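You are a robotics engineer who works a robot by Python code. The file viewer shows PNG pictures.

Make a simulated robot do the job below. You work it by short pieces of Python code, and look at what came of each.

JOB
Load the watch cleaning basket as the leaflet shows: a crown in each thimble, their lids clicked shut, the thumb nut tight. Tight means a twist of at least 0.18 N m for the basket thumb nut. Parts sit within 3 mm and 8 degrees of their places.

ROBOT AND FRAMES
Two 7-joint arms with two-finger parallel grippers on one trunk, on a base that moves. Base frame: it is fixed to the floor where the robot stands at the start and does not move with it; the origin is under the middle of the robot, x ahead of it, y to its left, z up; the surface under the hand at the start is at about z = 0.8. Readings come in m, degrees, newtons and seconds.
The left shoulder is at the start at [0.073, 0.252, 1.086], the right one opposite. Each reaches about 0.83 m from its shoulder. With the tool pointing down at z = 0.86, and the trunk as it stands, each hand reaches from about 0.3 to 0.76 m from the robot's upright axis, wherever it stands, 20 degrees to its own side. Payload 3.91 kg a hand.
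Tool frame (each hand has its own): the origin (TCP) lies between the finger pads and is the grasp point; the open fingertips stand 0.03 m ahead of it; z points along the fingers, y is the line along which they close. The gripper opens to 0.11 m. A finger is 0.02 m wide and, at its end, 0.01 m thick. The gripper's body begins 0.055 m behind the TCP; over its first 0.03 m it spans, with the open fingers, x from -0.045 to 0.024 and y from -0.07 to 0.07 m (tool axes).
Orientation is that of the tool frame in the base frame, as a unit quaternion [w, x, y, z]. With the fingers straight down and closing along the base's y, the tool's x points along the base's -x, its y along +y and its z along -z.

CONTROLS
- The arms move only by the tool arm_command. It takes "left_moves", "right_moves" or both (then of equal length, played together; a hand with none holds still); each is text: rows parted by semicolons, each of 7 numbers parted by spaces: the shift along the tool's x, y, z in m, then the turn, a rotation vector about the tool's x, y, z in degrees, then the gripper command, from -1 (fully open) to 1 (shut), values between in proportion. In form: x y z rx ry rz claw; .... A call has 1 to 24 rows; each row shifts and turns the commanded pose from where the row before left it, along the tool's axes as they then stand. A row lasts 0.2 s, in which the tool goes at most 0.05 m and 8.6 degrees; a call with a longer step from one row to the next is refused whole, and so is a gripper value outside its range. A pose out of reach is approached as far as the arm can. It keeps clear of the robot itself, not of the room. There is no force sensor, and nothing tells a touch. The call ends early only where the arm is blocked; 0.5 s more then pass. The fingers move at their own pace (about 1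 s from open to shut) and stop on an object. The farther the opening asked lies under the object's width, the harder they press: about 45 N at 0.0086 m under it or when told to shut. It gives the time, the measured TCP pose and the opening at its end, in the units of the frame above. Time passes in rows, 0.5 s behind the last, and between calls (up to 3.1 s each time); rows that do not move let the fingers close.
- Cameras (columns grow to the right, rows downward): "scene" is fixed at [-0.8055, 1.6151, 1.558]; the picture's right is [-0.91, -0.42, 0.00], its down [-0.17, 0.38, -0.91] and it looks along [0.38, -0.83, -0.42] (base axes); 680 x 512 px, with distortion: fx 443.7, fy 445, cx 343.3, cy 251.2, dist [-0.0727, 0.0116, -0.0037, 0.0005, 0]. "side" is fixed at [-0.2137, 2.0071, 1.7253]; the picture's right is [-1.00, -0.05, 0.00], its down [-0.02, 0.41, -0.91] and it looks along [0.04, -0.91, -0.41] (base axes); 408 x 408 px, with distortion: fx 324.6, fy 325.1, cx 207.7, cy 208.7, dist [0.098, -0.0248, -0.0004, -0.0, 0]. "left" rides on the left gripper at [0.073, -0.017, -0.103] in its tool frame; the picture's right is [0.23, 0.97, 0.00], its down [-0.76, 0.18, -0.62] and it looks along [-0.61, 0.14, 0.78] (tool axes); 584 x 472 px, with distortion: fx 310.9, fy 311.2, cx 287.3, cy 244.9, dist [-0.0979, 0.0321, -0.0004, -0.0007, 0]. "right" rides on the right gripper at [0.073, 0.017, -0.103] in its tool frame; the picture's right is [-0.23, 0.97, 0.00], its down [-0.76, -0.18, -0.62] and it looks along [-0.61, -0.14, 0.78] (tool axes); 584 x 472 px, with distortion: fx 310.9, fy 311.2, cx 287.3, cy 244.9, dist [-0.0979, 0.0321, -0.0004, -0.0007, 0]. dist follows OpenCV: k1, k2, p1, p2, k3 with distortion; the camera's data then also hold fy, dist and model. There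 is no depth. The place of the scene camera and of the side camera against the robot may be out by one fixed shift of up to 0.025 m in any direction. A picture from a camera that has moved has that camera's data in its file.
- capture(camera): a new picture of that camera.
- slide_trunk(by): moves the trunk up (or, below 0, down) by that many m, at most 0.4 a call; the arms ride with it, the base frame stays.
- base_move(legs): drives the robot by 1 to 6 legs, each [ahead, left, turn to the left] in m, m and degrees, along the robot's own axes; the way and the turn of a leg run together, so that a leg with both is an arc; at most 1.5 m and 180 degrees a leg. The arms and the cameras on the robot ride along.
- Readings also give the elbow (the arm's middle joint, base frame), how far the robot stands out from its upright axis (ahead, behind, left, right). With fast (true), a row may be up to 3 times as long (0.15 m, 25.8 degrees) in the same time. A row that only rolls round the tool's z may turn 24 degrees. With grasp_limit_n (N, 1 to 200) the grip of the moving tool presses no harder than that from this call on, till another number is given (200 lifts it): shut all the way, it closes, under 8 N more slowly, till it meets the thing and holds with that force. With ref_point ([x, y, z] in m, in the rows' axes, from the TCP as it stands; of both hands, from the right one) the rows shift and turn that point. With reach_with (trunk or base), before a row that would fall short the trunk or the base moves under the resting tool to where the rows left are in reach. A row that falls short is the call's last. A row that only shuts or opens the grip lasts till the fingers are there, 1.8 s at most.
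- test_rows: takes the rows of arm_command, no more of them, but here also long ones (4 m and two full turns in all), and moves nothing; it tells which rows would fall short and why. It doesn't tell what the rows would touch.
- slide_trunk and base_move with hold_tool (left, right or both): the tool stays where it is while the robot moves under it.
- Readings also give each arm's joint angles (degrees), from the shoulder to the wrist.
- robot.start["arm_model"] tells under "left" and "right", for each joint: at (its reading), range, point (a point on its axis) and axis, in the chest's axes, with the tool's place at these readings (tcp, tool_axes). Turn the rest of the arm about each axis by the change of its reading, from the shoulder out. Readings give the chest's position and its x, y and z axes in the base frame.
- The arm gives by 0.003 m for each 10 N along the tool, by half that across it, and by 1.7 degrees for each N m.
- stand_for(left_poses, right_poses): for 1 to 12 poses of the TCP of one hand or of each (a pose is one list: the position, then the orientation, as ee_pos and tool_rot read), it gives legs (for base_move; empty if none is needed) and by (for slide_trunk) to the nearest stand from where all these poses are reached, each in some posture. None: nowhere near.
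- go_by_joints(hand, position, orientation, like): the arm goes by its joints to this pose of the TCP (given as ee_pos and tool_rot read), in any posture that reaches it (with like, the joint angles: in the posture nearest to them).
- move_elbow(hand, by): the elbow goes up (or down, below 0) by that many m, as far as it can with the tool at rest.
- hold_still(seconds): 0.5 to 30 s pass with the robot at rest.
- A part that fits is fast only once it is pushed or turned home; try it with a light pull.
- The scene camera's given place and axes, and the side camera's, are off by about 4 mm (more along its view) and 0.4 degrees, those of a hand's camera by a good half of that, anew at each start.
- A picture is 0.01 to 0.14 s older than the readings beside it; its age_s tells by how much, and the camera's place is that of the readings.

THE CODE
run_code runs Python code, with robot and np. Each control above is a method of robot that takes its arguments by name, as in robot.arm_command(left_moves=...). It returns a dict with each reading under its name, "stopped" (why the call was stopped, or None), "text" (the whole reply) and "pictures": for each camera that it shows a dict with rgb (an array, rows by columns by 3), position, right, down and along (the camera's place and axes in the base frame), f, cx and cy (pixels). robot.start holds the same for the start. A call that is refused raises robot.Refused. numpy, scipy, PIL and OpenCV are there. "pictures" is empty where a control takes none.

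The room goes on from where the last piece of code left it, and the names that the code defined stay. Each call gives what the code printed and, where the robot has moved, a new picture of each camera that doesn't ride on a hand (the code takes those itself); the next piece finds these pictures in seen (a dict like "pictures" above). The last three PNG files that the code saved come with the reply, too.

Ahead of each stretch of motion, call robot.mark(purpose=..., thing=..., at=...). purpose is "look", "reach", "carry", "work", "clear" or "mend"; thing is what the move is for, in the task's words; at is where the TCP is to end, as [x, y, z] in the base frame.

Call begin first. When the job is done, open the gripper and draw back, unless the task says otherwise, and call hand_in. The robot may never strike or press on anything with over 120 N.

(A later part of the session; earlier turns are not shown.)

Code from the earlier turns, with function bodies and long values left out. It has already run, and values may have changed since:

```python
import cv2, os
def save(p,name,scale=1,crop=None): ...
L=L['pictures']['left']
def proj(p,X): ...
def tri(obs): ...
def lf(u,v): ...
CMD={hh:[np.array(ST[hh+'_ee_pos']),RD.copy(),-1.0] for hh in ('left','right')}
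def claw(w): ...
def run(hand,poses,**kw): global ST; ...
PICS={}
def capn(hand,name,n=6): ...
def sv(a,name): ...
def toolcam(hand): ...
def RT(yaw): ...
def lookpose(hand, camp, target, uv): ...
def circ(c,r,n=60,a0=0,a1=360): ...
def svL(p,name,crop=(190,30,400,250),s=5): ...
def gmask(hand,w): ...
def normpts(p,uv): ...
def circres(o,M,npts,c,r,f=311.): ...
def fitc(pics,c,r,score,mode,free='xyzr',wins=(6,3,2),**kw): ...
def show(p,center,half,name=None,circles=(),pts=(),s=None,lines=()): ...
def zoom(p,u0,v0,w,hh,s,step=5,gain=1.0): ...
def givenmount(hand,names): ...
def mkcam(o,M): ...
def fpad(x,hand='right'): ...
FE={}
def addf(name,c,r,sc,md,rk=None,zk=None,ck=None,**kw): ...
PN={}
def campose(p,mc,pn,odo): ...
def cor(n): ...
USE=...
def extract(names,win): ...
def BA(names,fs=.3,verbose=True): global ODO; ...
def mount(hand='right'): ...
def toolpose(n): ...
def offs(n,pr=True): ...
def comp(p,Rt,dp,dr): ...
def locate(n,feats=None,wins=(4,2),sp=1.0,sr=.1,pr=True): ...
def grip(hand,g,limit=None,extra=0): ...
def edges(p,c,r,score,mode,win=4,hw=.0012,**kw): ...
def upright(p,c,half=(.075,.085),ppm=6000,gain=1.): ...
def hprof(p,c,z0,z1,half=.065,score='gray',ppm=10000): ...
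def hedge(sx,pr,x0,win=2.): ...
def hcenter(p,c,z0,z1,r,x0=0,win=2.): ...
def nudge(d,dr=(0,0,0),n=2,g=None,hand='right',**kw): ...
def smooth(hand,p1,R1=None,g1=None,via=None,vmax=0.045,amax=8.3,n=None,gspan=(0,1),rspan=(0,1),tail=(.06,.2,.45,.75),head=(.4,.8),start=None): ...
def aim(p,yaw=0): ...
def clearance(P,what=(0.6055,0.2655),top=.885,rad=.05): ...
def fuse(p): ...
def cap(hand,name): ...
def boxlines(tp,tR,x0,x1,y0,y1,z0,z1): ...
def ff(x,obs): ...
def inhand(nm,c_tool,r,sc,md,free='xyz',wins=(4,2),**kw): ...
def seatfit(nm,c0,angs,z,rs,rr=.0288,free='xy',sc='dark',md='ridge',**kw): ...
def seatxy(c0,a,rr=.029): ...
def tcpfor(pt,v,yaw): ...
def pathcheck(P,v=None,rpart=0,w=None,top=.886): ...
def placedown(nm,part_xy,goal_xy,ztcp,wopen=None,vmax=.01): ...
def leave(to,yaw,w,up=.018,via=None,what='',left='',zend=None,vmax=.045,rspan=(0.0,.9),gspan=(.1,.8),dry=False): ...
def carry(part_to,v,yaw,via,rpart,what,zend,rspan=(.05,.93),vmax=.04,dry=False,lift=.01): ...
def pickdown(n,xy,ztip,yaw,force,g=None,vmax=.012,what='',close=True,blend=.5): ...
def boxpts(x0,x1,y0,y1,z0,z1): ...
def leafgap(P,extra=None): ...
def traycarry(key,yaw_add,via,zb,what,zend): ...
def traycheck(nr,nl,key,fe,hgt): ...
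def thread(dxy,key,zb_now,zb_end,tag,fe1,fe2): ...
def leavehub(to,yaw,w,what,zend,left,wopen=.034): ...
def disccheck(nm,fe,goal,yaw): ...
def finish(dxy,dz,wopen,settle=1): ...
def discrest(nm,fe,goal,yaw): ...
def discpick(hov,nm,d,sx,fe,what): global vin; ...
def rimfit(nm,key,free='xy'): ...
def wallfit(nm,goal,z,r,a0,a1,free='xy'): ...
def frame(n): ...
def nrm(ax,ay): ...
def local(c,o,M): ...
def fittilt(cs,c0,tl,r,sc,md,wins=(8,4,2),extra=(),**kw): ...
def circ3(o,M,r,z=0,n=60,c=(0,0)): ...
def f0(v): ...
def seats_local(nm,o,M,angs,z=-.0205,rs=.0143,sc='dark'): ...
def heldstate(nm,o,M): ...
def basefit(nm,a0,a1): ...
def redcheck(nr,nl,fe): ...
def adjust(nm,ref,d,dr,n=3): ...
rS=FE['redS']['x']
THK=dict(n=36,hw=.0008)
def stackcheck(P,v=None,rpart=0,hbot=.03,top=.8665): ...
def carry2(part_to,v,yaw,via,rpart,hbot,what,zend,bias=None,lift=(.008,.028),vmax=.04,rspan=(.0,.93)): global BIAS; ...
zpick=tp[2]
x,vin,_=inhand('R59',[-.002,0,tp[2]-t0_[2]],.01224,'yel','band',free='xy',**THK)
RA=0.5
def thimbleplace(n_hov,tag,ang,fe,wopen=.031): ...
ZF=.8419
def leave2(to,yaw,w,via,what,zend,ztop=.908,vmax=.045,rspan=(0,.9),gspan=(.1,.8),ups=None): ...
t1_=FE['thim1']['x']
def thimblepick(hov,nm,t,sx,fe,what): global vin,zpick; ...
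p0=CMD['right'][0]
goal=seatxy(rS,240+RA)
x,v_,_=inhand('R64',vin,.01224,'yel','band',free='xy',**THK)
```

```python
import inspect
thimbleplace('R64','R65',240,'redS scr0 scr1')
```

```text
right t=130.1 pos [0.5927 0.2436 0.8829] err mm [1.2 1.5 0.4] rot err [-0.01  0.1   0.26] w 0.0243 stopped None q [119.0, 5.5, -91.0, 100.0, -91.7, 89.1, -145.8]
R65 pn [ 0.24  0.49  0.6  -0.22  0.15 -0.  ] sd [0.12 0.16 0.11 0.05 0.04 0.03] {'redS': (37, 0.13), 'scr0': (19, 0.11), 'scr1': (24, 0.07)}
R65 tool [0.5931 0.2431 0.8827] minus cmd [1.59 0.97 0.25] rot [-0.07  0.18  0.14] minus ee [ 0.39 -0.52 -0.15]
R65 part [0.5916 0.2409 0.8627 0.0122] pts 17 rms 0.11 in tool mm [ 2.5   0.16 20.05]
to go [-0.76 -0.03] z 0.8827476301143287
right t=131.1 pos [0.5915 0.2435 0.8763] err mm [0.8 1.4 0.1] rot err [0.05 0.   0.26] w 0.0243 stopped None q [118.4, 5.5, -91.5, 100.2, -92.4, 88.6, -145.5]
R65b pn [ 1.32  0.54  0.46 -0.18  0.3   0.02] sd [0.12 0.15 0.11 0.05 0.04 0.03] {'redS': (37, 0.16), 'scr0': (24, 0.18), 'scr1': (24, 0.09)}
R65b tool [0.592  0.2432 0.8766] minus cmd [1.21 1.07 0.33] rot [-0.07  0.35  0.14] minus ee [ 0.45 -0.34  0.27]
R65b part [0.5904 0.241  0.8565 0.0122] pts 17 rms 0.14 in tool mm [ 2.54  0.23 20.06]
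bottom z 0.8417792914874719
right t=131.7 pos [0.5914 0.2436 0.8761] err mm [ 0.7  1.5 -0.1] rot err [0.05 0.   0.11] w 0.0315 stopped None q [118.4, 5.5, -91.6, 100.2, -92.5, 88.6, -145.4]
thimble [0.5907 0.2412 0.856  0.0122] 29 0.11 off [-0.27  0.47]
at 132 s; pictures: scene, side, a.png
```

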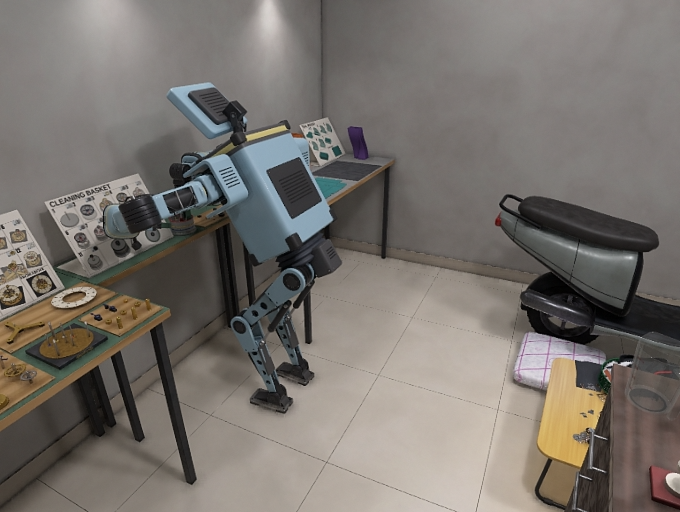

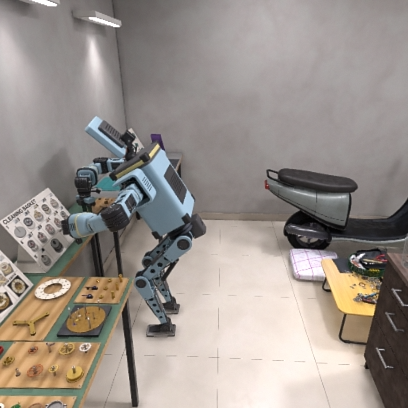

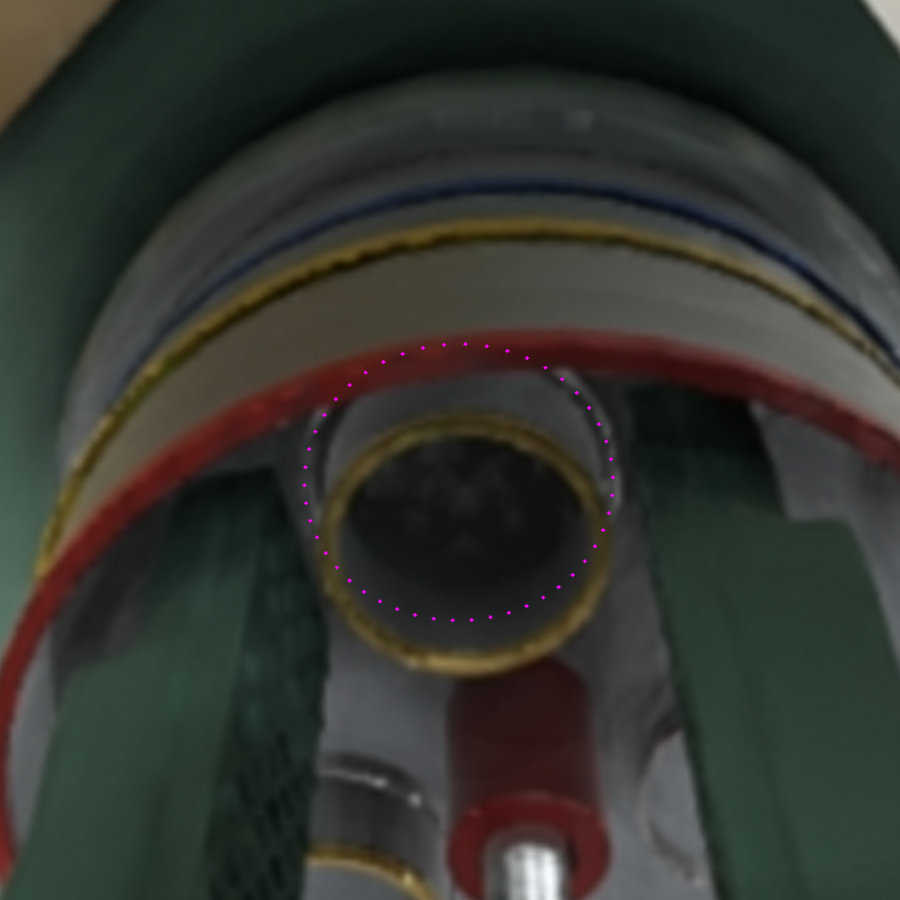

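```python
TH={0:np.array([.6342,.2667]),240:np.array([.5907,.2412])}
t2_=FE['thim2']['x'].copy()
r=leave2([t2_[0]+.002,t2_[1],.864],0,.038,[[.585,.225,.93],[.59,-.04,.92]],'third thimble',.839)
capn('right','R66',4)
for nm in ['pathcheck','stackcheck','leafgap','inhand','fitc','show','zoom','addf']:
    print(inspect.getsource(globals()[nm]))
print({k:(v['x'].round(4)) for k,v in FE.items()})
print(USE.get('R62'),USE.get('R63'))
sv('R66') if 'sv' in globals() else None
```

```text
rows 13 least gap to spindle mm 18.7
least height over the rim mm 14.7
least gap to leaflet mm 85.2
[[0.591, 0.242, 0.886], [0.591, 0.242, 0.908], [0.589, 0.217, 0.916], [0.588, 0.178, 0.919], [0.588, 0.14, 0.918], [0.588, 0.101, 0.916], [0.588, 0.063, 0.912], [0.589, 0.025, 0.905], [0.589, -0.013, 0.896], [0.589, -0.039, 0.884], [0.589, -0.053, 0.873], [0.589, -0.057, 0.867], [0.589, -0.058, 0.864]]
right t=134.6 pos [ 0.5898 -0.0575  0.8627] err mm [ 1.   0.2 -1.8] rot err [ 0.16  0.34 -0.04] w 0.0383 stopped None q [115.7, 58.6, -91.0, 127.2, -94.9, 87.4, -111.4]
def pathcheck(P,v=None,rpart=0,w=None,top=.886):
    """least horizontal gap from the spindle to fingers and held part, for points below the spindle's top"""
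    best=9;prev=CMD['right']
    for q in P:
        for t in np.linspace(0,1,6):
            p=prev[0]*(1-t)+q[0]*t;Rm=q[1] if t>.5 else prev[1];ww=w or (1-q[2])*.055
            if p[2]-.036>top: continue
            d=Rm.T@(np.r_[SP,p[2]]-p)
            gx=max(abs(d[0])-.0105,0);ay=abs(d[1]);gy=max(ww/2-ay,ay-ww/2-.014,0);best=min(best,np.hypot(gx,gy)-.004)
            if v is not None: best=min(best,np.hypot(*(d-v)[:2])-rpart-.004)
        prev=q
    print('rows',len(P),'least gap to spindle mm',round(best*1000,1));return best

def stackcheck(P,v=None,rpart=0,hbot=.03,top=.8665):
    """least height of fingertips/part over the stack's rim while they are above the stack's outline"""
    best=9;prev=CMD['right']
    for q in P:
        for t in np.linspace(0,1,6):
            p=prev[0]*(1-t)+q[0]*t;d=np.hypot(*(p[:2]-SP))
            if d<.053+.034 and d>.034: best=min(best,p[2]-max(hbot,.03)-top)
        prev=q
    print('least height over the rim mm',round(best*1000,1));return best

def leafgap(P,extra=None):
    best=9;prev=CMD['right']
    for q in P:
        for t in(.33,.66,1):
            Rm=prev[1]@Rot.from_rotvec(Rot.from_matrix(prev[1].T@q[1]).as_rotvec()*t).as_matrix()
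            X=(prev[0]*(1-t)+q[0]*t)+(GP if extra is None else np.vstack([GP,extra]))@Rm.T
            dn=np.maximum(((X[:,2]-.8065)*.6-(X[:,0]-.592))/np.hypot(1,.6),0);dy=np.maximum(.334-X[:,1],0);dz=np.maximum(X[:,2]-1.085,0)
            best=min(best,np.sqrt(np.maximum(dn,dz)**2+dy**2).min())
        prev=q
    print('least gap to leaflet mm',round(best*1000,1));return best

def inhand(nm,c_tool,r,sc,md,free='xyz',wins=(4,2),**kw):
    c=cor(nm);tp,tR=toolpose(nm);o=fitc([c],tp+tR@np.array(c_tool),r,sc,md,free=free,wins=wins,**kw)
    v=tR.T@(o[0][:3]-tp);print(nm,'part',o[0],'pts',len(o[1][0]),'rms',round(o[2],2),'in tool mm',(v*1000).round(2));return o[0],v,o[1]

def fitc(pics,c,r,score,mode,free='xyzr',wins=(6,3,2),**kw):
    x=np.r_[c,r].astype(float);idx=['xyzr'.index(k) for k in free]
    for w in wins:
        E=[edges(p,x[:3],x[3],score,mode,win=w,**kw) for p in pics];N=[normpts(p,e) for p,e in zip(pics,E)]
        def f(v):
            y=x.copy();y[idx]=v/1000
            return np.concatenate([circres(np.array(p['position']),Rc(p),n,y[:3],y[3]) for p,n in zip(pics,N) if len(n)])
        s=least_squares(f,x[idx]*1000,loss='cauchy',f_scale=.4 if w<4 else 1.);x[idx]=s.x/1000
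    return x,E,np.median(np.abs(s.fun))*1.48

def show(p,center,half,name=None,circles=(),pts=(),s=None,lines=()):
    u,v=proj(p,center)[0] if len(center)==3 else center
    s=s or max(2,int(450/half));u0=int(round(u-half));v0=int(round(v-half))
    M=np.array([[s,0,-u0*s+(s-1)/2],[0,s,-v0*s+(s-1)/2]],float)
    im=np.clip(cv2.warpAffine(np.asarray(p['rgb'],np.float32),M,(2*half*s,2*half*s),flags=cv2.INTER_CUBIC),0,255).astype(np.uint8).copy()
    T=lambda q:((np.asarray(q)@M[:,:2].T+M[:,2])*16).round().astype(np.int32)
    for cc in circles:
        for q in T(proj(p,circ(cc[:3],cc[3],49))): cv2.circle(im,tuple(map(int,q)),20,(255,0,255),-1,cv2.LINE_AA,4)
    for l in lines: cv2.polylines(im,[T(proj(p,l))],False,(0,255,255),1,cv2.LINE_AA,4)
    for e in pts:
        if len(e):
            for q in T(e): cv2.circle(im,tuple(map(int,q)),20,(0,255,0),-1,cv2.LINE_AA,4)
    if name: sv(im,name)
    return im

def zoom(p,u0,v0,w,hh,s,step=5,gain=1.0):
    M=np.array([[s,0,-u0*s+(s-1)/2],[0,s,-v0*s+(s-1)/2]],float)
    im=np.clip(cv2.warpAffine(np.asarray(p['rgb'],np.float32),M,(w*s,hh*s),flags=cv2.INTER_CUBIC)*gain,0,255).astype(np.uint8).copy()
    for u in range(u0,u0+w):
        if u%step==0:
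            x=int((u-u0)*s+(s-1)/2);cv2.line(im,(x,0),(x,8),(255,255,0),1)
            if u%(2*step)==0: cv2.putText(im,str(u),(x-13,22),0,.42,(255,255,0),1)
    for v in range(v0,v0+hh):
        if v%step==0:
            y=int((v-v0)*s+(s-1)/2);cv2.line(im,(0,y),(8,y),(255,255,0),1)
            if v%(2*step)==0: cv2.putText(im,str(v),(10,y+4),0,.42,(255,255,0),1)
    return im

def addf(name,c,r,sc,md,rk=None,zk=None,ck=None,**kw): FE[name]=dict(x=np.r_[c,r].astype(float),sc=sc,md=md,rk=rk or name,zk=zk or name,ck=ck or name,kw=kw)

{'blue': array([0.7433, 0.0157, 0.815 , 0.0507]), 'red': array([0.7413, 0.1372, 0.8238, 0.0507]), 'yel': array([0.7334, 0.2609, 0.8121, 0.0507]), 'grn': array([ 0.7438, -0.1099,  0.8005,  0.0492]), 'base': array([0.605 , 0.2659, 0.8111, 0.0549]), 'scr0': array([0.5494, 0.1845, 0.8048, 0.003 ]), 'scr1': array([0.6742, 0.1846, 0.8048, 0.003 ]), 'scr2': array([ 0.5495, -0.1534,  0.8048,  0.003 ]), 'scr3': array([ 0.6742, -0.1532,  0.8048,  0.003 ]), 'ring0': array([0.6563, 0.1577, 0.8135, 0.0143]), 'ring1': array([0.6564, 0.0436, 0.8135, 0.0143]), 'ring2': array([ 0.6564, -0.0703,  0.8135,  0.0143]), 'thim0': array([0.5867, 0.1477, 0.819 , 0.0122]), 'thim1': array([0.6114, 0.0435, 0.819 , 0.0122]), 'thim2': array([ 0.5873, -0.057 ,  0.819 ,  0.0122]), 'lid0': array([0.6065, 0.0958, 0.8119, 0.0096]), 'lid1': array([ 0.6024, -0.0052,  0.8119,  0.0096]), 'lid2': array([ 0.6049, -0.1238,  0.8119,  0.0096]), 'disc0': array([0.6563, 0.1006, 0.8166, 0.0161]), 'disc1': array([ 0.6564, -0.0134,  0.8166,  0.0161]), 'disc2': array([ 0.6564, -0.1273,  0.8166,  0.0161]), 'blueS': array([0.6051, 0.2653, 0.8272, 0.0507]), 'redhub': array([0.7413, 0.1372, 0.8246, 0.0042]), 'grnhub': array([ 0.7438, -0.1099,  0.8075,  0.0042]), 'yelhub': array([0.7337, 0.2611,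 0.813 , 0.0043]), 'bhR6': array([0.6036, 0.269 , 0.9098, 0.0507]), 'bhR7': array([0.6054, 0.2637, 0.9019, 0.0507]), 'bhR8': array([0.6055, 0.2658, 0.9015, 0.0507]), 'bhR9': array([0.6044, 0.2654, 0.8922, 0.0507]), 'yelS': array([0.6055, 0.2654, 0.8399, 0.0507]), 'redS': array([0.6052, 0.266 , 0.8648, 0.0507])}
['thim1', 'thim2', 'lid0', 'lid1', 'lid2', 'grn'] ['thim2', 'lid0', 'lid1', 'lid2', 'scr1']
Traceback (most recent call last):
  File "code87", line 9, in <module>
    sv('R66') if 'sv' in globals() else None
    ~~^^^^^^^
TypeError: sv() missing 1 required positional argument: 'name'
at 135 s; pictures: scene, side
```

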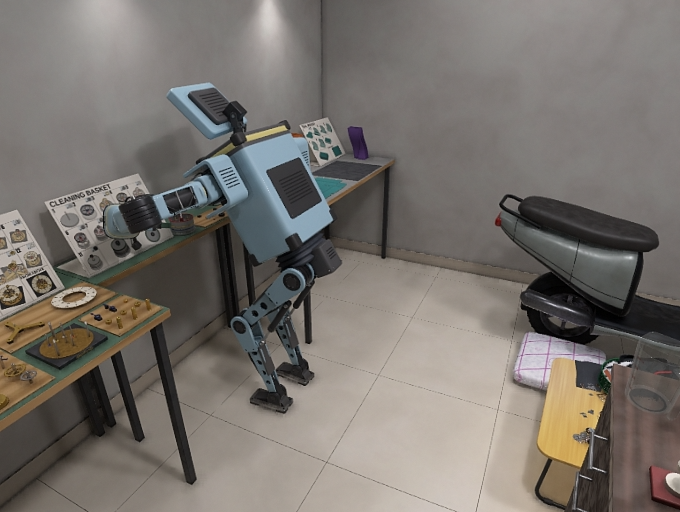

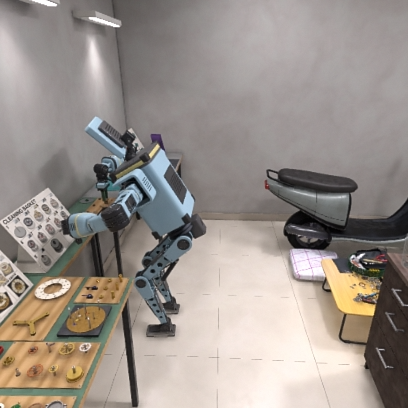

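```python
locate('R66','thim2 lid0 lid1 lid2 scr2 scr3 grn')
show(cor('R66'),(292,236),236,'a.png',s=2,circles=[FE[k]['x'] for k in ['thim2','lid1','lid2']])
```

```text
R66 pn [ 0.05  0.35  0.19 -0.   -0.   -0.04] sd [0.2  0.12 0.1  0.03 0.07 0.02] {'thim2': (36, 0.09), 'lid0': (17, 0.07), 'lid1': (36, 0.06), 'lid2': (30, 0.12), 'scr2': (24, 0.31)}
R66 tool [ 0.5898 -0.0569  0.8629] minus cmd [ 1.01  0.71 -1.57] rot [0.25 0.26 0.01] minus ee [0.02 0.55 0.23]
at 135 s; pictures: a.png
```

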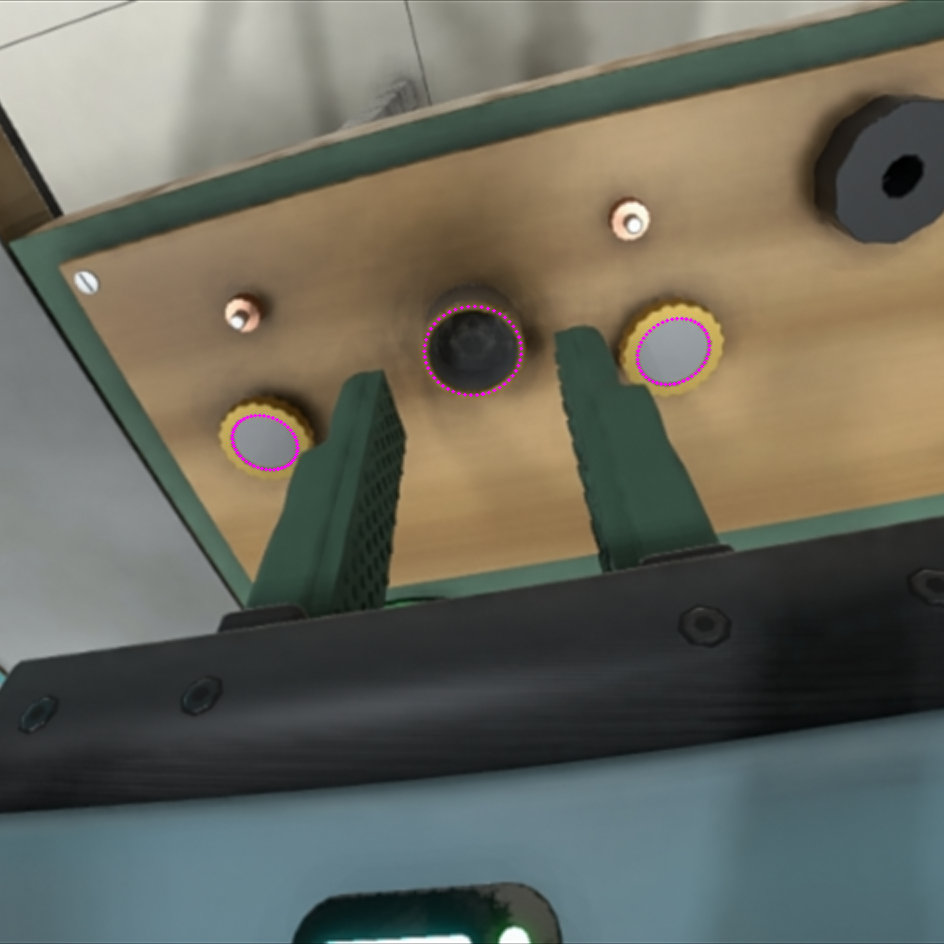

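```python
thimblepick('R66','R67',t2_,.002,'lid0 lid1 lid2 scr2','third thimble')
show(cor('R67'),(292,236),236,'a.png',s=2)
```

```text
right t=136.6 pos [ 0.5903 -0.0557  0.8396] err mm [ 1.7  2.  -0.6] rot err [0.15 0.13 0.04] w 0.0244 stopped None q [114.6, 58.2, -94.3, 126.9, -98.4, 84.4, -110.9]
R67 pn [-0.2  -0.2  -0.05  0.01 -0.01 -0.1 ] sd [0.19 0.24 0.13 0.07 0.07 0.04] {'lid1': (36, 0.09), 'lid2': (36, 0.09), 'scr2': (24, 0.25)}
R67 tool [ 0.5896 -0.0563  0.8387] minus cmd [ 1.01  1.37 -1.53] rot [0.12 0.06 0.01] minus ee [-0.73 -0.59 -0.89]
R67 part [ 0.5872 -0.0562  0.819   0.0122] pts 16 rms 0.18 in tool mm [ 2.37  0.09 19.68]
at 137 s; pictures: scene, side, a.png
```

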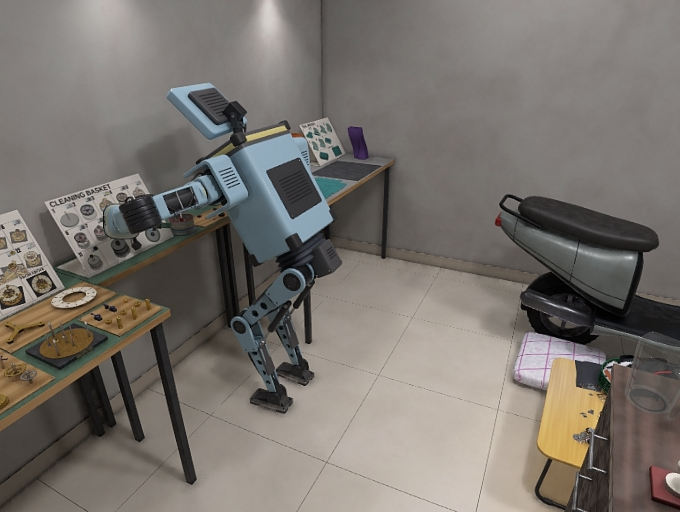

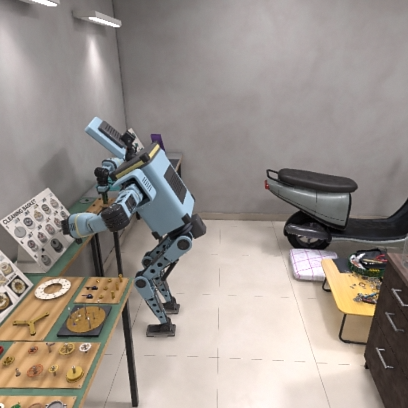

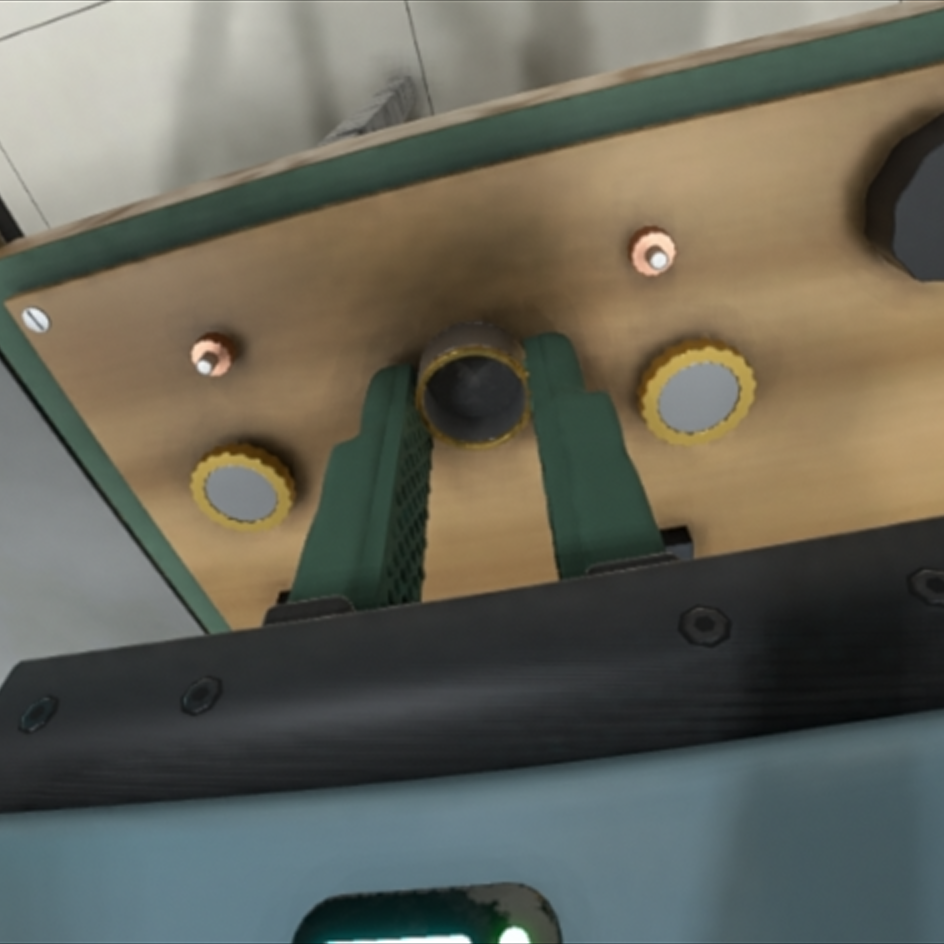

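```python
p0=CMD['right'][0].copy()
r=carry2(np.r_[seatxy(rS,120+RA),.889],vin,-60,[p0+[0,0,.1],[.575,.15,.935],[.555,.30,.93]],.013,.036,'third thimble',.876)
capn('right','R68',4);locate('R68','redS scr0 scr1')
x,v_,_=inhand('R68',vin,.01224,'yel','band',free='xy',**THK);print(seatxy(FE['redS']['x'],120+RA))
show(cor('R68'),(292,236),236,'a.png',s=2,circles=[np.r_[seatxy(FE['redS']['x'],120+RA),ZF+.003,.0146]])
```

```text
rows 15 least gap to spindle mm -1.2
least height over the rim mm 21.3
least gap to leaflet mm 39.5
[[0.589, -0.058, 0.848], [0.589, -0.058, 0.868], [0.588, -0.047, 0.892], [0.586, -0.015, 0.91], [0.583, 0.021, 0.919], [0.58, 0.058, 0.925], [0.578, 0.096, 0.928], [0.575, 0.133, 0.929], [0.573, 0.171, 0.929], [0.572, 0.209, 0.928], [0.572, 0.246, 0.925], [0.576, 0.274, 0.92], [0.583, 0.287, 0.914], [0.589, 0.289, 0.91], [0.591, 0.288, 0.909]]
Traceback (most recent call last):
  File "code90", line 2, in <module>
    r=carry2(np.r_[seatxy(rS,120+RA),.889],vin,-60,[p0+[0,0,.1],[.575,.15,.935],[.555,.30,.93]],.013,.036,'third thimble',.876)
  File "code81", line 19, in carry2
    assert gap>.003 and hh>.004 and lg>.006
           ^^^^^^^^^^^^^^^^^^^^^^^^^^^^^^^^
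AssertionError
at 137 s; pictures: none, as the robot has not moved
```

```python
r=carry2(np.r_[seatxy(rS,120+RA),.889],vin,-60,[p0+[0,0,.1],[.58,.15,.93],[.575,.305,.958]],.013,.036,'third thimble',.876)
capn('right','R68',4);locate('R68','redS scr0 scr1')
x,v_,_=inhand('R68',vin,.01224,'yel','band',free='xy',**THK);print(seatxy(FE['redS']['x'],120+RA))
show(cor('R68'),(292,236),236,'a.png',s=2,circles=[np.r_[seatxy(FE['redS']['x'],120+RA),ZF+.003,.0146]])
```

```text
rows 15 least gap to spindle mm 11.8
least height over the rim mm 33.6
least gap to leaflet mm 39.5
[[0.589, -0.058, 0.848], [0.589, -0.058, 0.868], [0.588, -0.047, 0.892], [0.587, -0.014, 0.91], [0.585, 0.023, 0.92], [0.584, 0.06, 0.927], [0.583, 0.098, 0.931], [0.582, 0.136, 0.935], [0.581, 0.174, 0.937], [0.581, 0.212, 0.937], [0.582, 0.25, 0.935], [0.584, 0.277, 0.929], [0.588, 0.289, 0.918], [0.59, 0.289, 0.911], [0.591, 0.288, 0.909]]
right t=140.1 pos [0.5917 0.2895 0.9066] err mm [ 0.6  1.3 -2.6] rot err [ 0.26  0.14 -0.15] w 0.0243 stopped None q [123.2, -2.4, -91.1, 91.7, -87.3, 88.6, -26.1]
R68 pn [ 0.37  0.05  0.46 -0.04  0.06 -0.05] sd [0.2  0.17 0.23 0.06 0.07 0.06] {'redS': (42, 0.11), 'scr0': (16, 0.06)}
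R68 tool [0.5926 0.2889 0.9073] minus cmd [ 1.48  0.71 -1.84] rot [ 0.19  0.16 -0.01] minus ee [ 0.9  -0.59  0.73]
R68 part [0.5915 0.2911 0.8877 0.0122] pts 17 rms 0.15 in tool mm [ 2.36  0.11 19.68]
[0.5905 0.291 ]
at 140 s; pictures: scene, side, a.png
```

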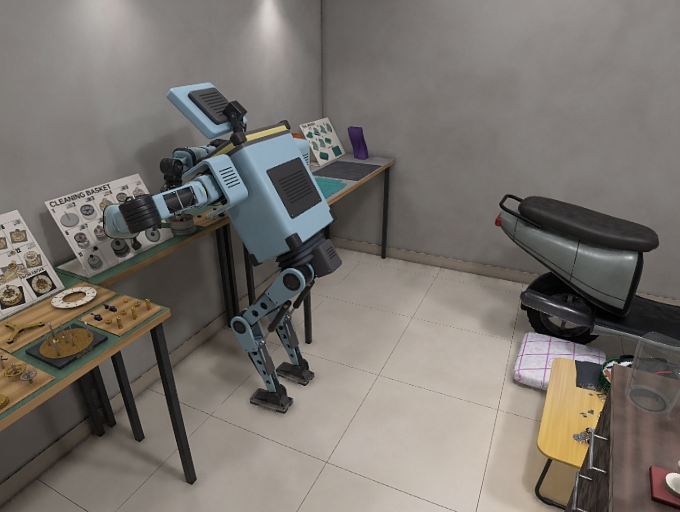

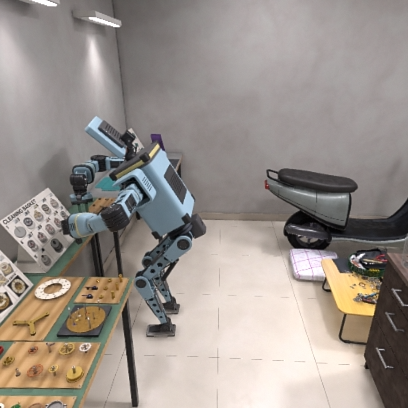

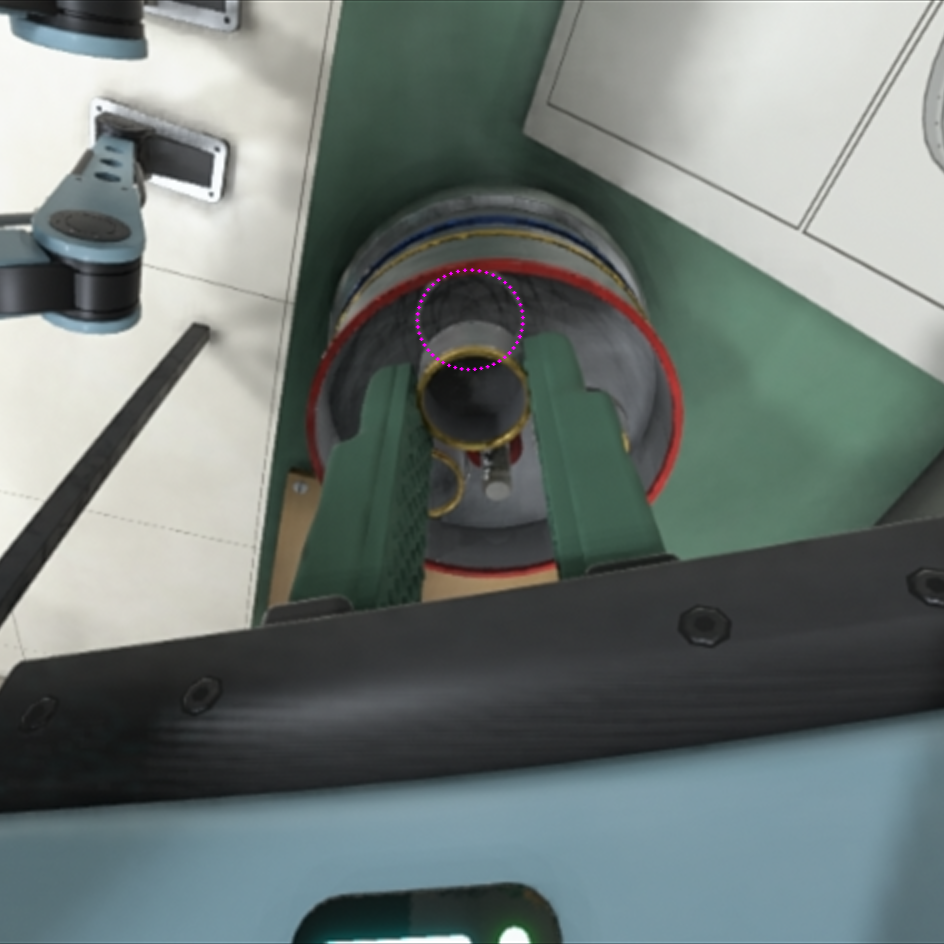

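```python
thimbleplace('R68','R69',120,'redS scr0')
```

```text
right t=141.6 pos [0.5914 0.2888 0.8819] err mm [ 1.   0.6 -1.3] rot err [ 0.31 -0.01  0.1 ] w 0.0243 stopped None q [121.0, -2.5, -93.2, 91.9, -89.7, 86.6, -25.9]
R69 pn [ 0.21 -0.17  0.06 -0.02  0.09 -0.09] sd [0.17 0.13 0.21 0.06 0.08 0.07] {'redS': (37, 0.16), 'scr0': (15, 0.14)}
R69 tool [0.5916 0.2887 0.8817] minus cmd [ 1.25  0.59 -1.43] rot [ 0.17  0.05 -0.01] minus ee [ 0.24 -0.06 -0.18]
R69 part [0.5906 0.2908 0.862  0.0122] pts 17 rms 0.1 in tool mm [ 2.28  0.16 19.67]
to go [0.02 0.09] z 0.8817176360405877
right t=142.8 pos [0.591  0.2891 0.8783] err mm [0.6 0.9 0.8] rot err [ 0.31 -0.01  0.1 ] w 0.0243 stopped None q [120.6, -2.5, -93.6, 91.8, -90.1, 86.2, -25.9]
R69b pn [ 0.47 -0.31 -0.73 -0.05  0.08 -0.05] sd [0.16 0.12 0.2  0.05 0.08 0.07] {'redS': (36, 0.12), 'scr0': (16, 0.07)}
R69b tool [0.5918 0.2889 0.8769] minus cmd [ 1.34  0.63 -0.64] rot [ 0.21  0.01 -0.04] minus ee [ 0.75 -0.23 -1.4 ]
R69b part [0.5907 0.291  0.8572 0.0122] pts 17 rms 0.13 in tool mm [ 2.28  0.15 19.68]
bottom z 0.8424924867292857
right t=143.4 pos [0.591  0.2891 0.8782] err mm [0.6 0.9 0.7] rot err [ 0.31 -0.01  0.1 ] w 0.0313 stopped None q [120.6, -2.5, -93.6, 91.8, -90.1, 86.2, -25.9]
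thimble [0.5908 0.2906 0.8556 0.0122] 29 0.12 off [ 0.32 -0.42]
at 143 s; pictures: scene, side, a.png
```

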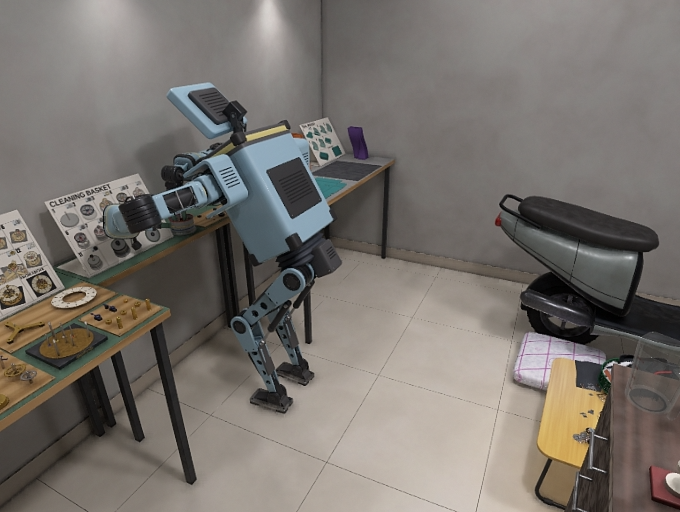

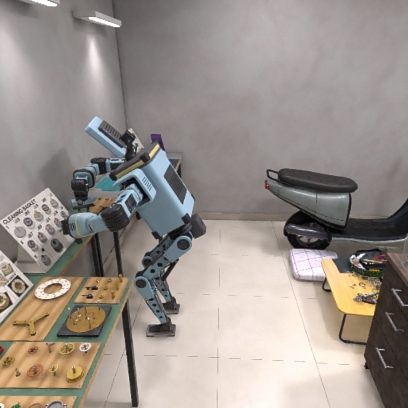

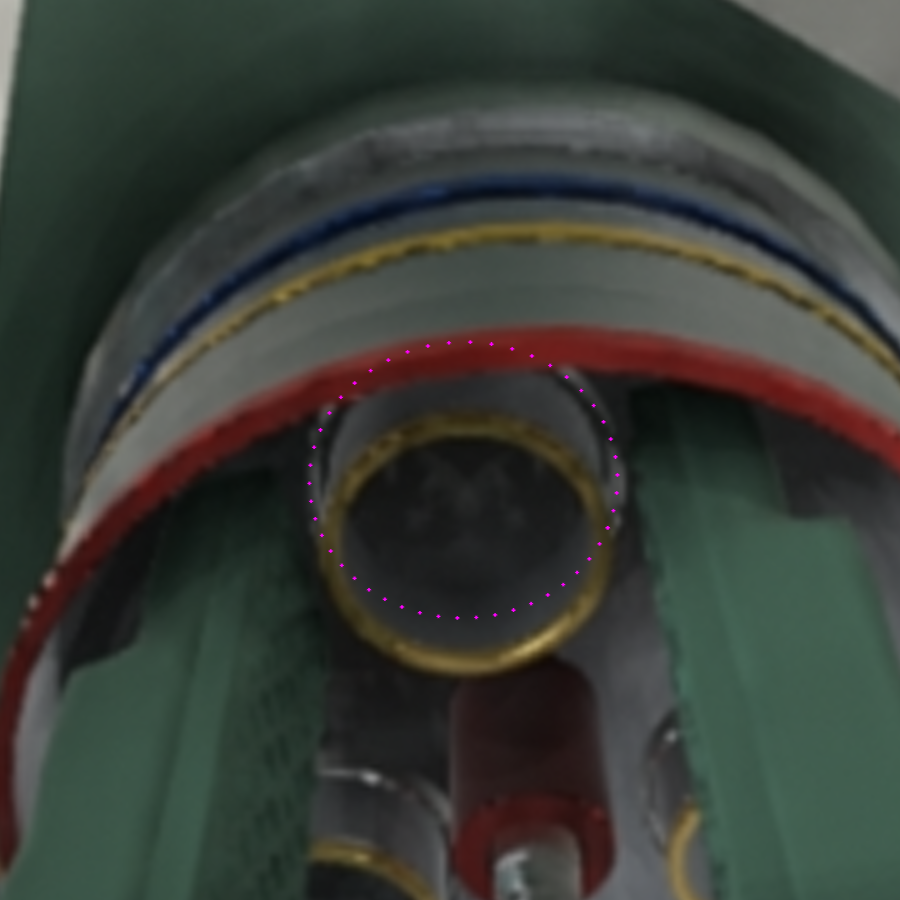

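```python
TH[120]=np.array([.5908,.2906])
print([k for k in PICS if k in PN])
CR=[np.array([.565,.100]),np.array([.565,-.013]),np.array([.566,-.113])]
rows=[]
for c in CR:
    L=[]
    for n in PN:
        if not n.startswith('R'): continue
        p=cor(n);X=np.r_[c,.809];d=X-p['position']
        if d@p['along']<=0: continue
        u,v=proj(p,X)[0]
        if 20<u<564 and 20<v<450 and not gmask(p['hand'],p['w'])[int(v),int(u)]:
            L.append((n,round(float(np.linalg.norm(d)),3),round(float(np.degrees(np.arccos(-d[2]/np.linalg.norm(d))))),int(u),int(v)))
    print(c,L)
```

```text
['L0', 'L1', 'R0b', 'R1', 'R2', 'L4', 'R3', 'R5', 'R6', 'R7', 'R8', 'R9', 'R10', 'L10', 'R11', 'L11', 'R12', 'R13', 'R14', 'R15', 'R16', 'R17', 'R18', 'R19', 'R20', 'R21', 'R22', 'R23', 'R24', 'R25', 'R26', 'R27', 'R28', 'R29a', 'R29', 'R30', 'R31', 'R32', 'R33', 'R34', 'R35', 'R36', 'R37', 'R38', 'R39', 'R40', 'R41', 'R42', 'R43', 'R44', 'R45', 'R46', 'R47', 'R48', 'R49', 'R50', 'R51', 'R52', 'R53', 'R54', 'R55', 'R56', 'R57', 'R58', 'R59', 'R60', 'R61', 'R61b', 'R61c', 'R62', 'R63', 'R64', 'R65', 'R65b', 'R65c', 'R66', 'R67', 'R68', 'R69', 'R69b', 'R69c']
Traceback (most recent call last):
  File "code93", line 12, in <module>
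    if 20<u<564 and 20<v<450 and not gmask(p['hand'],p['w'])[int(v),int(u)]:
                                     ~~~~~^^^^^^^^^^^^^^^^^^
  File "code14", line 9, in gmask
    box(-.012,.012,s*(w/2-.002),s*(w/2+.010),-.01,.031);box(-.012,.012,s*(w/2-.002),s*(w/2+.015),-.06,0.0)
    ~~~^^^^^^^^^^^^^^^^^^^^^^^^^^^^^^^^^^^^^^^^^^^^^^^^
  File "code14", line 7, in box
    cv2.fillConvexPoly(m,cv2.convexHull(proj(c,P).round().astype(np.int32)),1)
                                        ~~~~^^^^^
  File "code2", line 14, in proj
    x=c[:,0]/c[:,2];y=c[:,1]/c[:,2];k1,k2,p1,p2,k3=p['dist'];r2=x*x+y*y
                                                   ~^^^^^^^^
KeyError: 'dist'
at 143 s; pictures: none, as the robot has not moved
```

```python
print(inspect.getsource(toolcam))
print(type(L),type(CR))
try: print(toolcam('right').keys())
except Exception as e: print('ERR',e)
```

```text
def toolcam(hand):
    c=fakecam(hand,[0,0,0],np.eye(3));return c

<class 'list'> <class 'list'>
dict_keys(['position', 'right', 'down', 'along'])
at 143 s; pictures: none, as the robot has not moved
```

```python
import types
used={}
for k,f in list(globals().items()):
    if isinstance(f,types.FunctionType) and f.__globals__ is globals():
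        def names(co):
            import dis
            s={i.argval for i in dis.get_instructions(co) if i.opname=='LOAD_GLOBAL'}
            for c_ in co.co_consts:
                if isinstance(c_,types.CodeType): s|=names(c_)
            return s
        for n_ in names(f.__code__):
            if n_ in globals() and not callable(globals()[n_]) and not isinstance(globals()[n_],types.ModuleType): used.setdefault(n_,[]).append(k)
print({k:v[:3] for k,v in used.items()})
```

```text
{'L': ['fakecam', 'mkcam'], 'CAMN': ['fakecam', 'lookpose'], 'BL': ['lf'], 'TL': ['lf'], 'BR': ['lf'], 'CMD': ['rows_of', 'path', 'report'], 'LOG': ['run'], 'robot': ['run', 'test', 'capn'], 'AM': ['fk', 'ik'], 'RD': ['RT', 'lookpose'], 'SC': ['edges', '_edges'], 'PICS': ['givenmount', 'cor', 'BA'], 'GM': ['fpad', 'campose', 'mount'], 'PAD': ['fpad'], 'FE': ['addf', 'extract', 'BA'], 'PRE': ['campose'], 'MC': ['cor', 'BA', 'mount'], 'ODO': ['cor', 'BA', 'locate'], 'PN': ['cor', 'BA', 'locate'], 'OBS': ['extract', 'BA', 'locate'], 'USE': ['extract', 'BA', 'locate'], 'PADX': ['BA'], 'PTS': ['BA'], 'POBS': ['BA'], 'vin': ['traycheck', 'traycarry', 'thread'], 'SP': ['traycheck', 'pathcheck', 'traycarry'], 'Rpick': ['traycheck', 'traycarry'], 'RB': ['aim', 'pickdown'], 'BIAS': ['aim', 'pickdown', 'carry2'], 'TG': ['fuse'], 'ST': ['_cap', 'carry', 'carry2'], 'cam_t': ['ff'], 'TIP': ['pickdown'], 'GP': ['leafgap'], 'tpick': ['traycarry'], 'N0': ['f0'], 'c': ['f0'], 'HG': ['redcheck'], 'vT': ['redcheck'], 'MTt': ['redcheck'], 'RA': ['thimbleplace'], 'ZF': ['thimbleplace'], 'THK': ['thimbleplace', 'thimblepick'], 'zpick': ['thimbleplace']}
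at 143 s; pictures: none, as the robot has not moved
```

```python
L={k:v for k,v in PICS['L0'].items() if k in ('rgb','position','right','down','along','f','fy','cx','cy','dist','model')}
print(L.keys(),L['f'],L['dist'])
def views(X,names=None):
    out=[]
    for n in names or PN:
        if not n.startswith('R'): continue
        p=cor(n);d=X-p['position']
        if d@p['along']<=0: continue
        u,v=proj(p,X)[0]
        if 20<u<564 and 20<v<450 and not gmask(p['hand'],p['w'])[int(v),int(u)]:
            out.append((n,round(float(np.linalg.norm(d)),3),round(float(np.degrees(np.arccos(-d[2]/np.linalg.norm(d))))),int(u),int(v)))
    return out
for c_ in CR: print(c_,views(np.r_[c_,.809]))
```

```text
dict_keys(['position', 'right', 'down', 'along', 'f', 'cx', 'cy', 'fy', 'dist', 'model', 'rgb']) 310.9 [-0.0979  0.0321 -0.0004 -0.0007  0.    ]
[0.565 0.1  ] [('R0b', 0.549, 41, 501, 160), ('R1', 0.427, 13, 362, 52), ('R5', 0.29, 40, 57, 136), ('R6', 0.289, 40, 57, 136), ('R7', 0.279, 40, 57, 134), ('R8', 0.28, 41, 54, 135), ('R9', 0.273, 42, 48, 142), ('R27', 0.283, 40, 58, 134), ('R28', 0.28, 41, 53, 135), ('R29a', 0.274, 42, 46, 139), ('R48', 0.284, 40, 59, 134), ('R49', 0.284, 40, 59, 134), ('R50', 0.26, 40, 66, 160), ('R51', 0.235, 46, 33, 186), ('R52', 0.235, 46, 33, 186), ('R53', 0.315, 50, 148, 224), ('R54', 0.313, 50, 148, 227), ('R55', 0.309, 51, 147, 234), ('R56', 0.287, 57, 136, 267), ('R57', 0.286, 57, 136, 268), ('R58', 0.175, 28, 195, 157), ('R59', 0.153, 32, 182, 177), ('R62', 0.163, 17, 395, 43), ('R63', 0.138, 20, 410, 50)]
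[ 0.565 -0.013] [('R1', 0.422, 10, 269, 75), ('R53', 0.407, 60, 121, 281), ('R54', 0.407, 60, 121, 283), ('R55', 0.403, 61, 120, 290), ('R58', 0.239, 50, 26, 202), ('R62', 0.172, 25, 157, 106), ('R63', 0.151, 30, 133, 121), ('R66', 0.164, 20, 371, 106), ('R67', 0.141, 23, 382, 122)]
[ 0.566 -0.113] [('R0b', 0.484, 31, 358, 189), ('R1', 0.442, 20, 193, 96), ('R66', 0.176, 29, 178, 154), ('R67', 0.155, 33, 162, 174)]
at 143 s; pictures: none, as the robot has not moved
```

```python
sets=[(0,'R58'),(0,'R59'),(0,'R63'),(1,'R58'),(1,'R63'),(1,'R67'),(2,'R66'),(2,'R67'),(0,'R62')]
ims=[];ORG={}
for i,n in sets:
    p=cor(n);u,v=proj(p,np.r_[CR[i],.809])[0];u0,v0=int(u)-20,int(v)-20;ORG[i,n]=(u0,v0)
    im=zoom(p,u0,v0,40,40,10,gain=.95);cv2.putText(im,f'{i} {n}',(250,390),0,.7,(255,255,255),2);ims.append(im)
sv(np.vstack([np.hstack(ims[k:k+3]) for k in(0,3,6)]),'a.png');print(ORG)
```

```text
{(0, 'R58'): (175, 137), (0, 'R59'): (162, 157), (0, 'R63'): (390, 30), (1, 'R58'): (6, 182), (1, 'R63'): (113, 101), (1, 'R67'): (362, 102), (2, 'R66'): (158, 134), (2, 'R67'): (142, 154), (0, 'R62'): (375, 23)}
at 143 s; pictures: a.png
```

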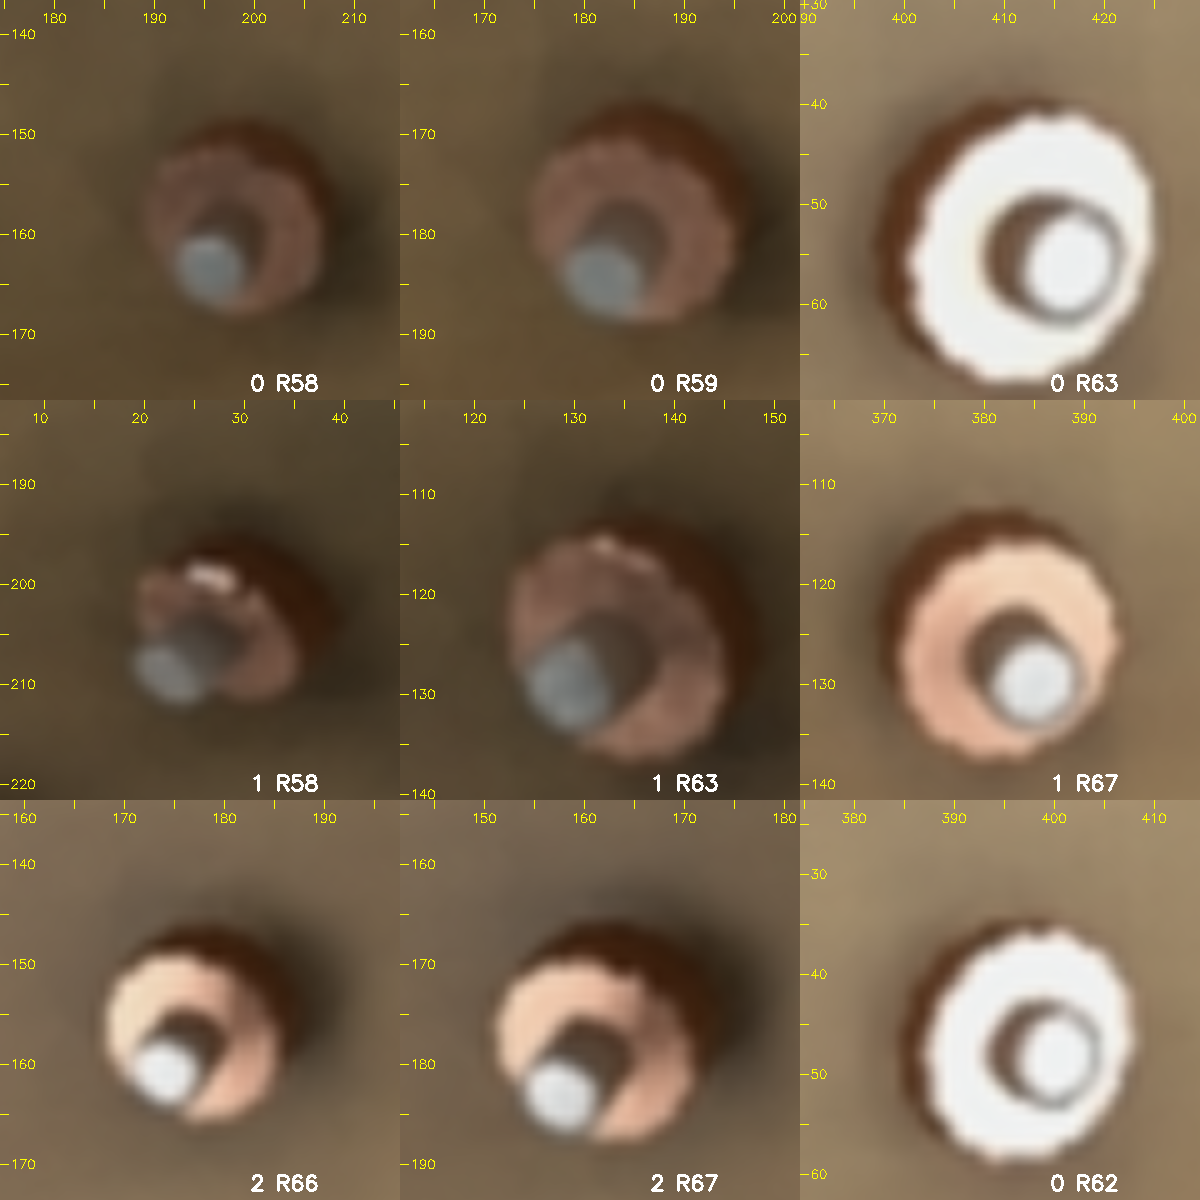

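```python
def pz(k,X,Y):
    i,n=sets[k];u0,v0=ORG[i,n];x=X-400*(k%3);y=Y-400*(k//3);return (cor(n),(u0+(x-4.5)/10,v0+(y-4.5)/10))
tips={0:[(0,210,268),(1,603,281),(2,1068,260),(8,1058,1057)],1:[(3,168,676),(4,570,686),(5,1034,685)],2:[(6,165,1072),(7,561,1096)]}
heads={0:[(0,236,231),(1,633,232),(2,1031,248),(8,1028,1045)],1:[(3,218,634),(4,617,648),(5,1008,649)],2:[(6,191,1037),(7,595,1050)]}
for i in range(3):
    print(i,'tip',*tri([pz(*t) for t in tips[i]]))
    print(i,'head',*tri([pz(*t) for t in heads[i]]))
```

```text
0 tip [0.5663 0.1005 0.814 ] [array([-0.1, -0.1]), array([-0.1, -0.2]), array([0.2, 0.5]), array([-0., -0.])]
0 head [0.5664 0.1007 0.8092] [array([-0.2, -0.1]), array([ 0.1, -0.1]), array([0.1, 0.1]), array([0.1, 0.1])]
1 tip [ 0.5665 -0.0134  0.814 ] [array([-0.1, -0.2]), array([-0. ,  0.3]), array([ 0.1, -0. ])]
1 head [ 0.5665 -0.0133  0.8094] [array([ 0. , -0.1]), array([-0.1,  0.3]), array([ 0.1, -0.2])]
2 tip [ 0.5674 -0.1144  0.8139] [array([0.1, 0. ]), array([-0.1, -0.1])]
2 head [ 0.5674 -0.1144  0.8092] [array([0.1, 0.1]), array([-0.1, -0.1])]
at 143 s; pictures: none, as the robot has not moved
```

```python
CR=[np.array([.5664,.1006]),np.array([.5665,-.0133]),np.array([.5674,-.1144])]
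SX=.004
r=leave2([CR[0][0]+SX,CR[0][1],.853],0,.014,[[.562,.28,.93],[.570,.115,.925]],'first crown',.840)
capn('right','R70',4);locate('R70','lid0 lid1 scr0 scr1')
show(cor('R70'),(292,236),236,'a.png',s=2,circles=[np.r_[CR[0],.8093,.0047]])
```

```text
rows 13 least gap to spindle mm -1.5
least height over the rim mm 17.9
least gap to leaflet mm 26.3
[[0.59, 0.288, 0.887], [0.59, 0.288, 0.908], [0.58, 0.275, 0.916], [0.574, 0.249, 0.919], [0.571, 0.222, 0.919], [0.57, 0.196, 0.916], [0.569, 0.169, 0.91], [0.569, 0.144, 0.9], [0.569, 0.121, 0.886], [0.57, 0.107, 0.871], [0.57, 0.102, 0.86], [0.57, 0.1, 0.855], [0.57, 0.1, 0.853]]
Traceback (most recent call last):
  File "code100", line 3, in <module>
    r=leave2([CR[0][0]+SX,CR[0][1],.853],0,.014,[[.562,.28,.93],[.570,.115,.925]],'first crown',.840)
  File "code83", line 8, in leave2
    assert gap>.003 and hh>.004 and lg>.006
           ^^^^^^^^^^^^^^^^^^^^^^^^^^^^^^^^
AssertionError
at 143 s; pictures: none, as the robot has not moved
```

```python
r=leave2([CR[0][0]+SX,CR[0][1],.853],0,.014,[[.585,.285,.95],[.570,.115,.93]],'first crown',.840,ztop=.912)
capn('right','R70',4);locate('R70','lid0 lid1 scr0 scr1')
show(cor('R70'),(292,236),236,'a.png',s=2,circles=[np.r_[CR[0],.8093,.0047]])
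```

```text
rows 13 least gap to spindle mm 11.9
least height over the rim mm 26.5
least gap to leaflet mm 26.5
[[0.59, 0.288, 0.888], [0.59, 0.288, 0.912], [0.587, 0.276, 0.926], [0.584, 0.249, 0.931], [0.58, 0.221, 0.929], [0.578, 0.194, 0.925], [0.575, 0.167, 0.916], [0.573, 0.142, 0.905], [0.571, 0.12, 0.888], [0.57, 0.107, 0.872], [0.57, 0.102, 0.861], [0.57, 0.1, 0.855], [0.57, 0.1, 0.853]]
right t=146.8 pos [0.5705 0.1013 0.8525] err mm [ 0.6  1.4 -1. ] rot err [-0.06  0.11 -0.04] w 0.0157 stopped None q [117.7, 30.3, -94.5, 122.6, -95.4, 86.4, -87.7]
R70 pn [ 0.53 -0.01 -0.61 -0.07 -0.05 -0.08] sd [0.23 0.22 0.16 0.06 0.09 0.03] {'lid0': (12, 0.09), 'lid1': (36, 0.08), 'scr0': (24, 0.17)}
R70 tool [0.5714 0.101  0.8522] minus cmd [ 1.48  1.09 -1.33] rot [-0.04  0.25  0.1 ] minus ee [ 0.88 -0.31 -0.33]
at 147 s; pictures: scene, side, a.png
```

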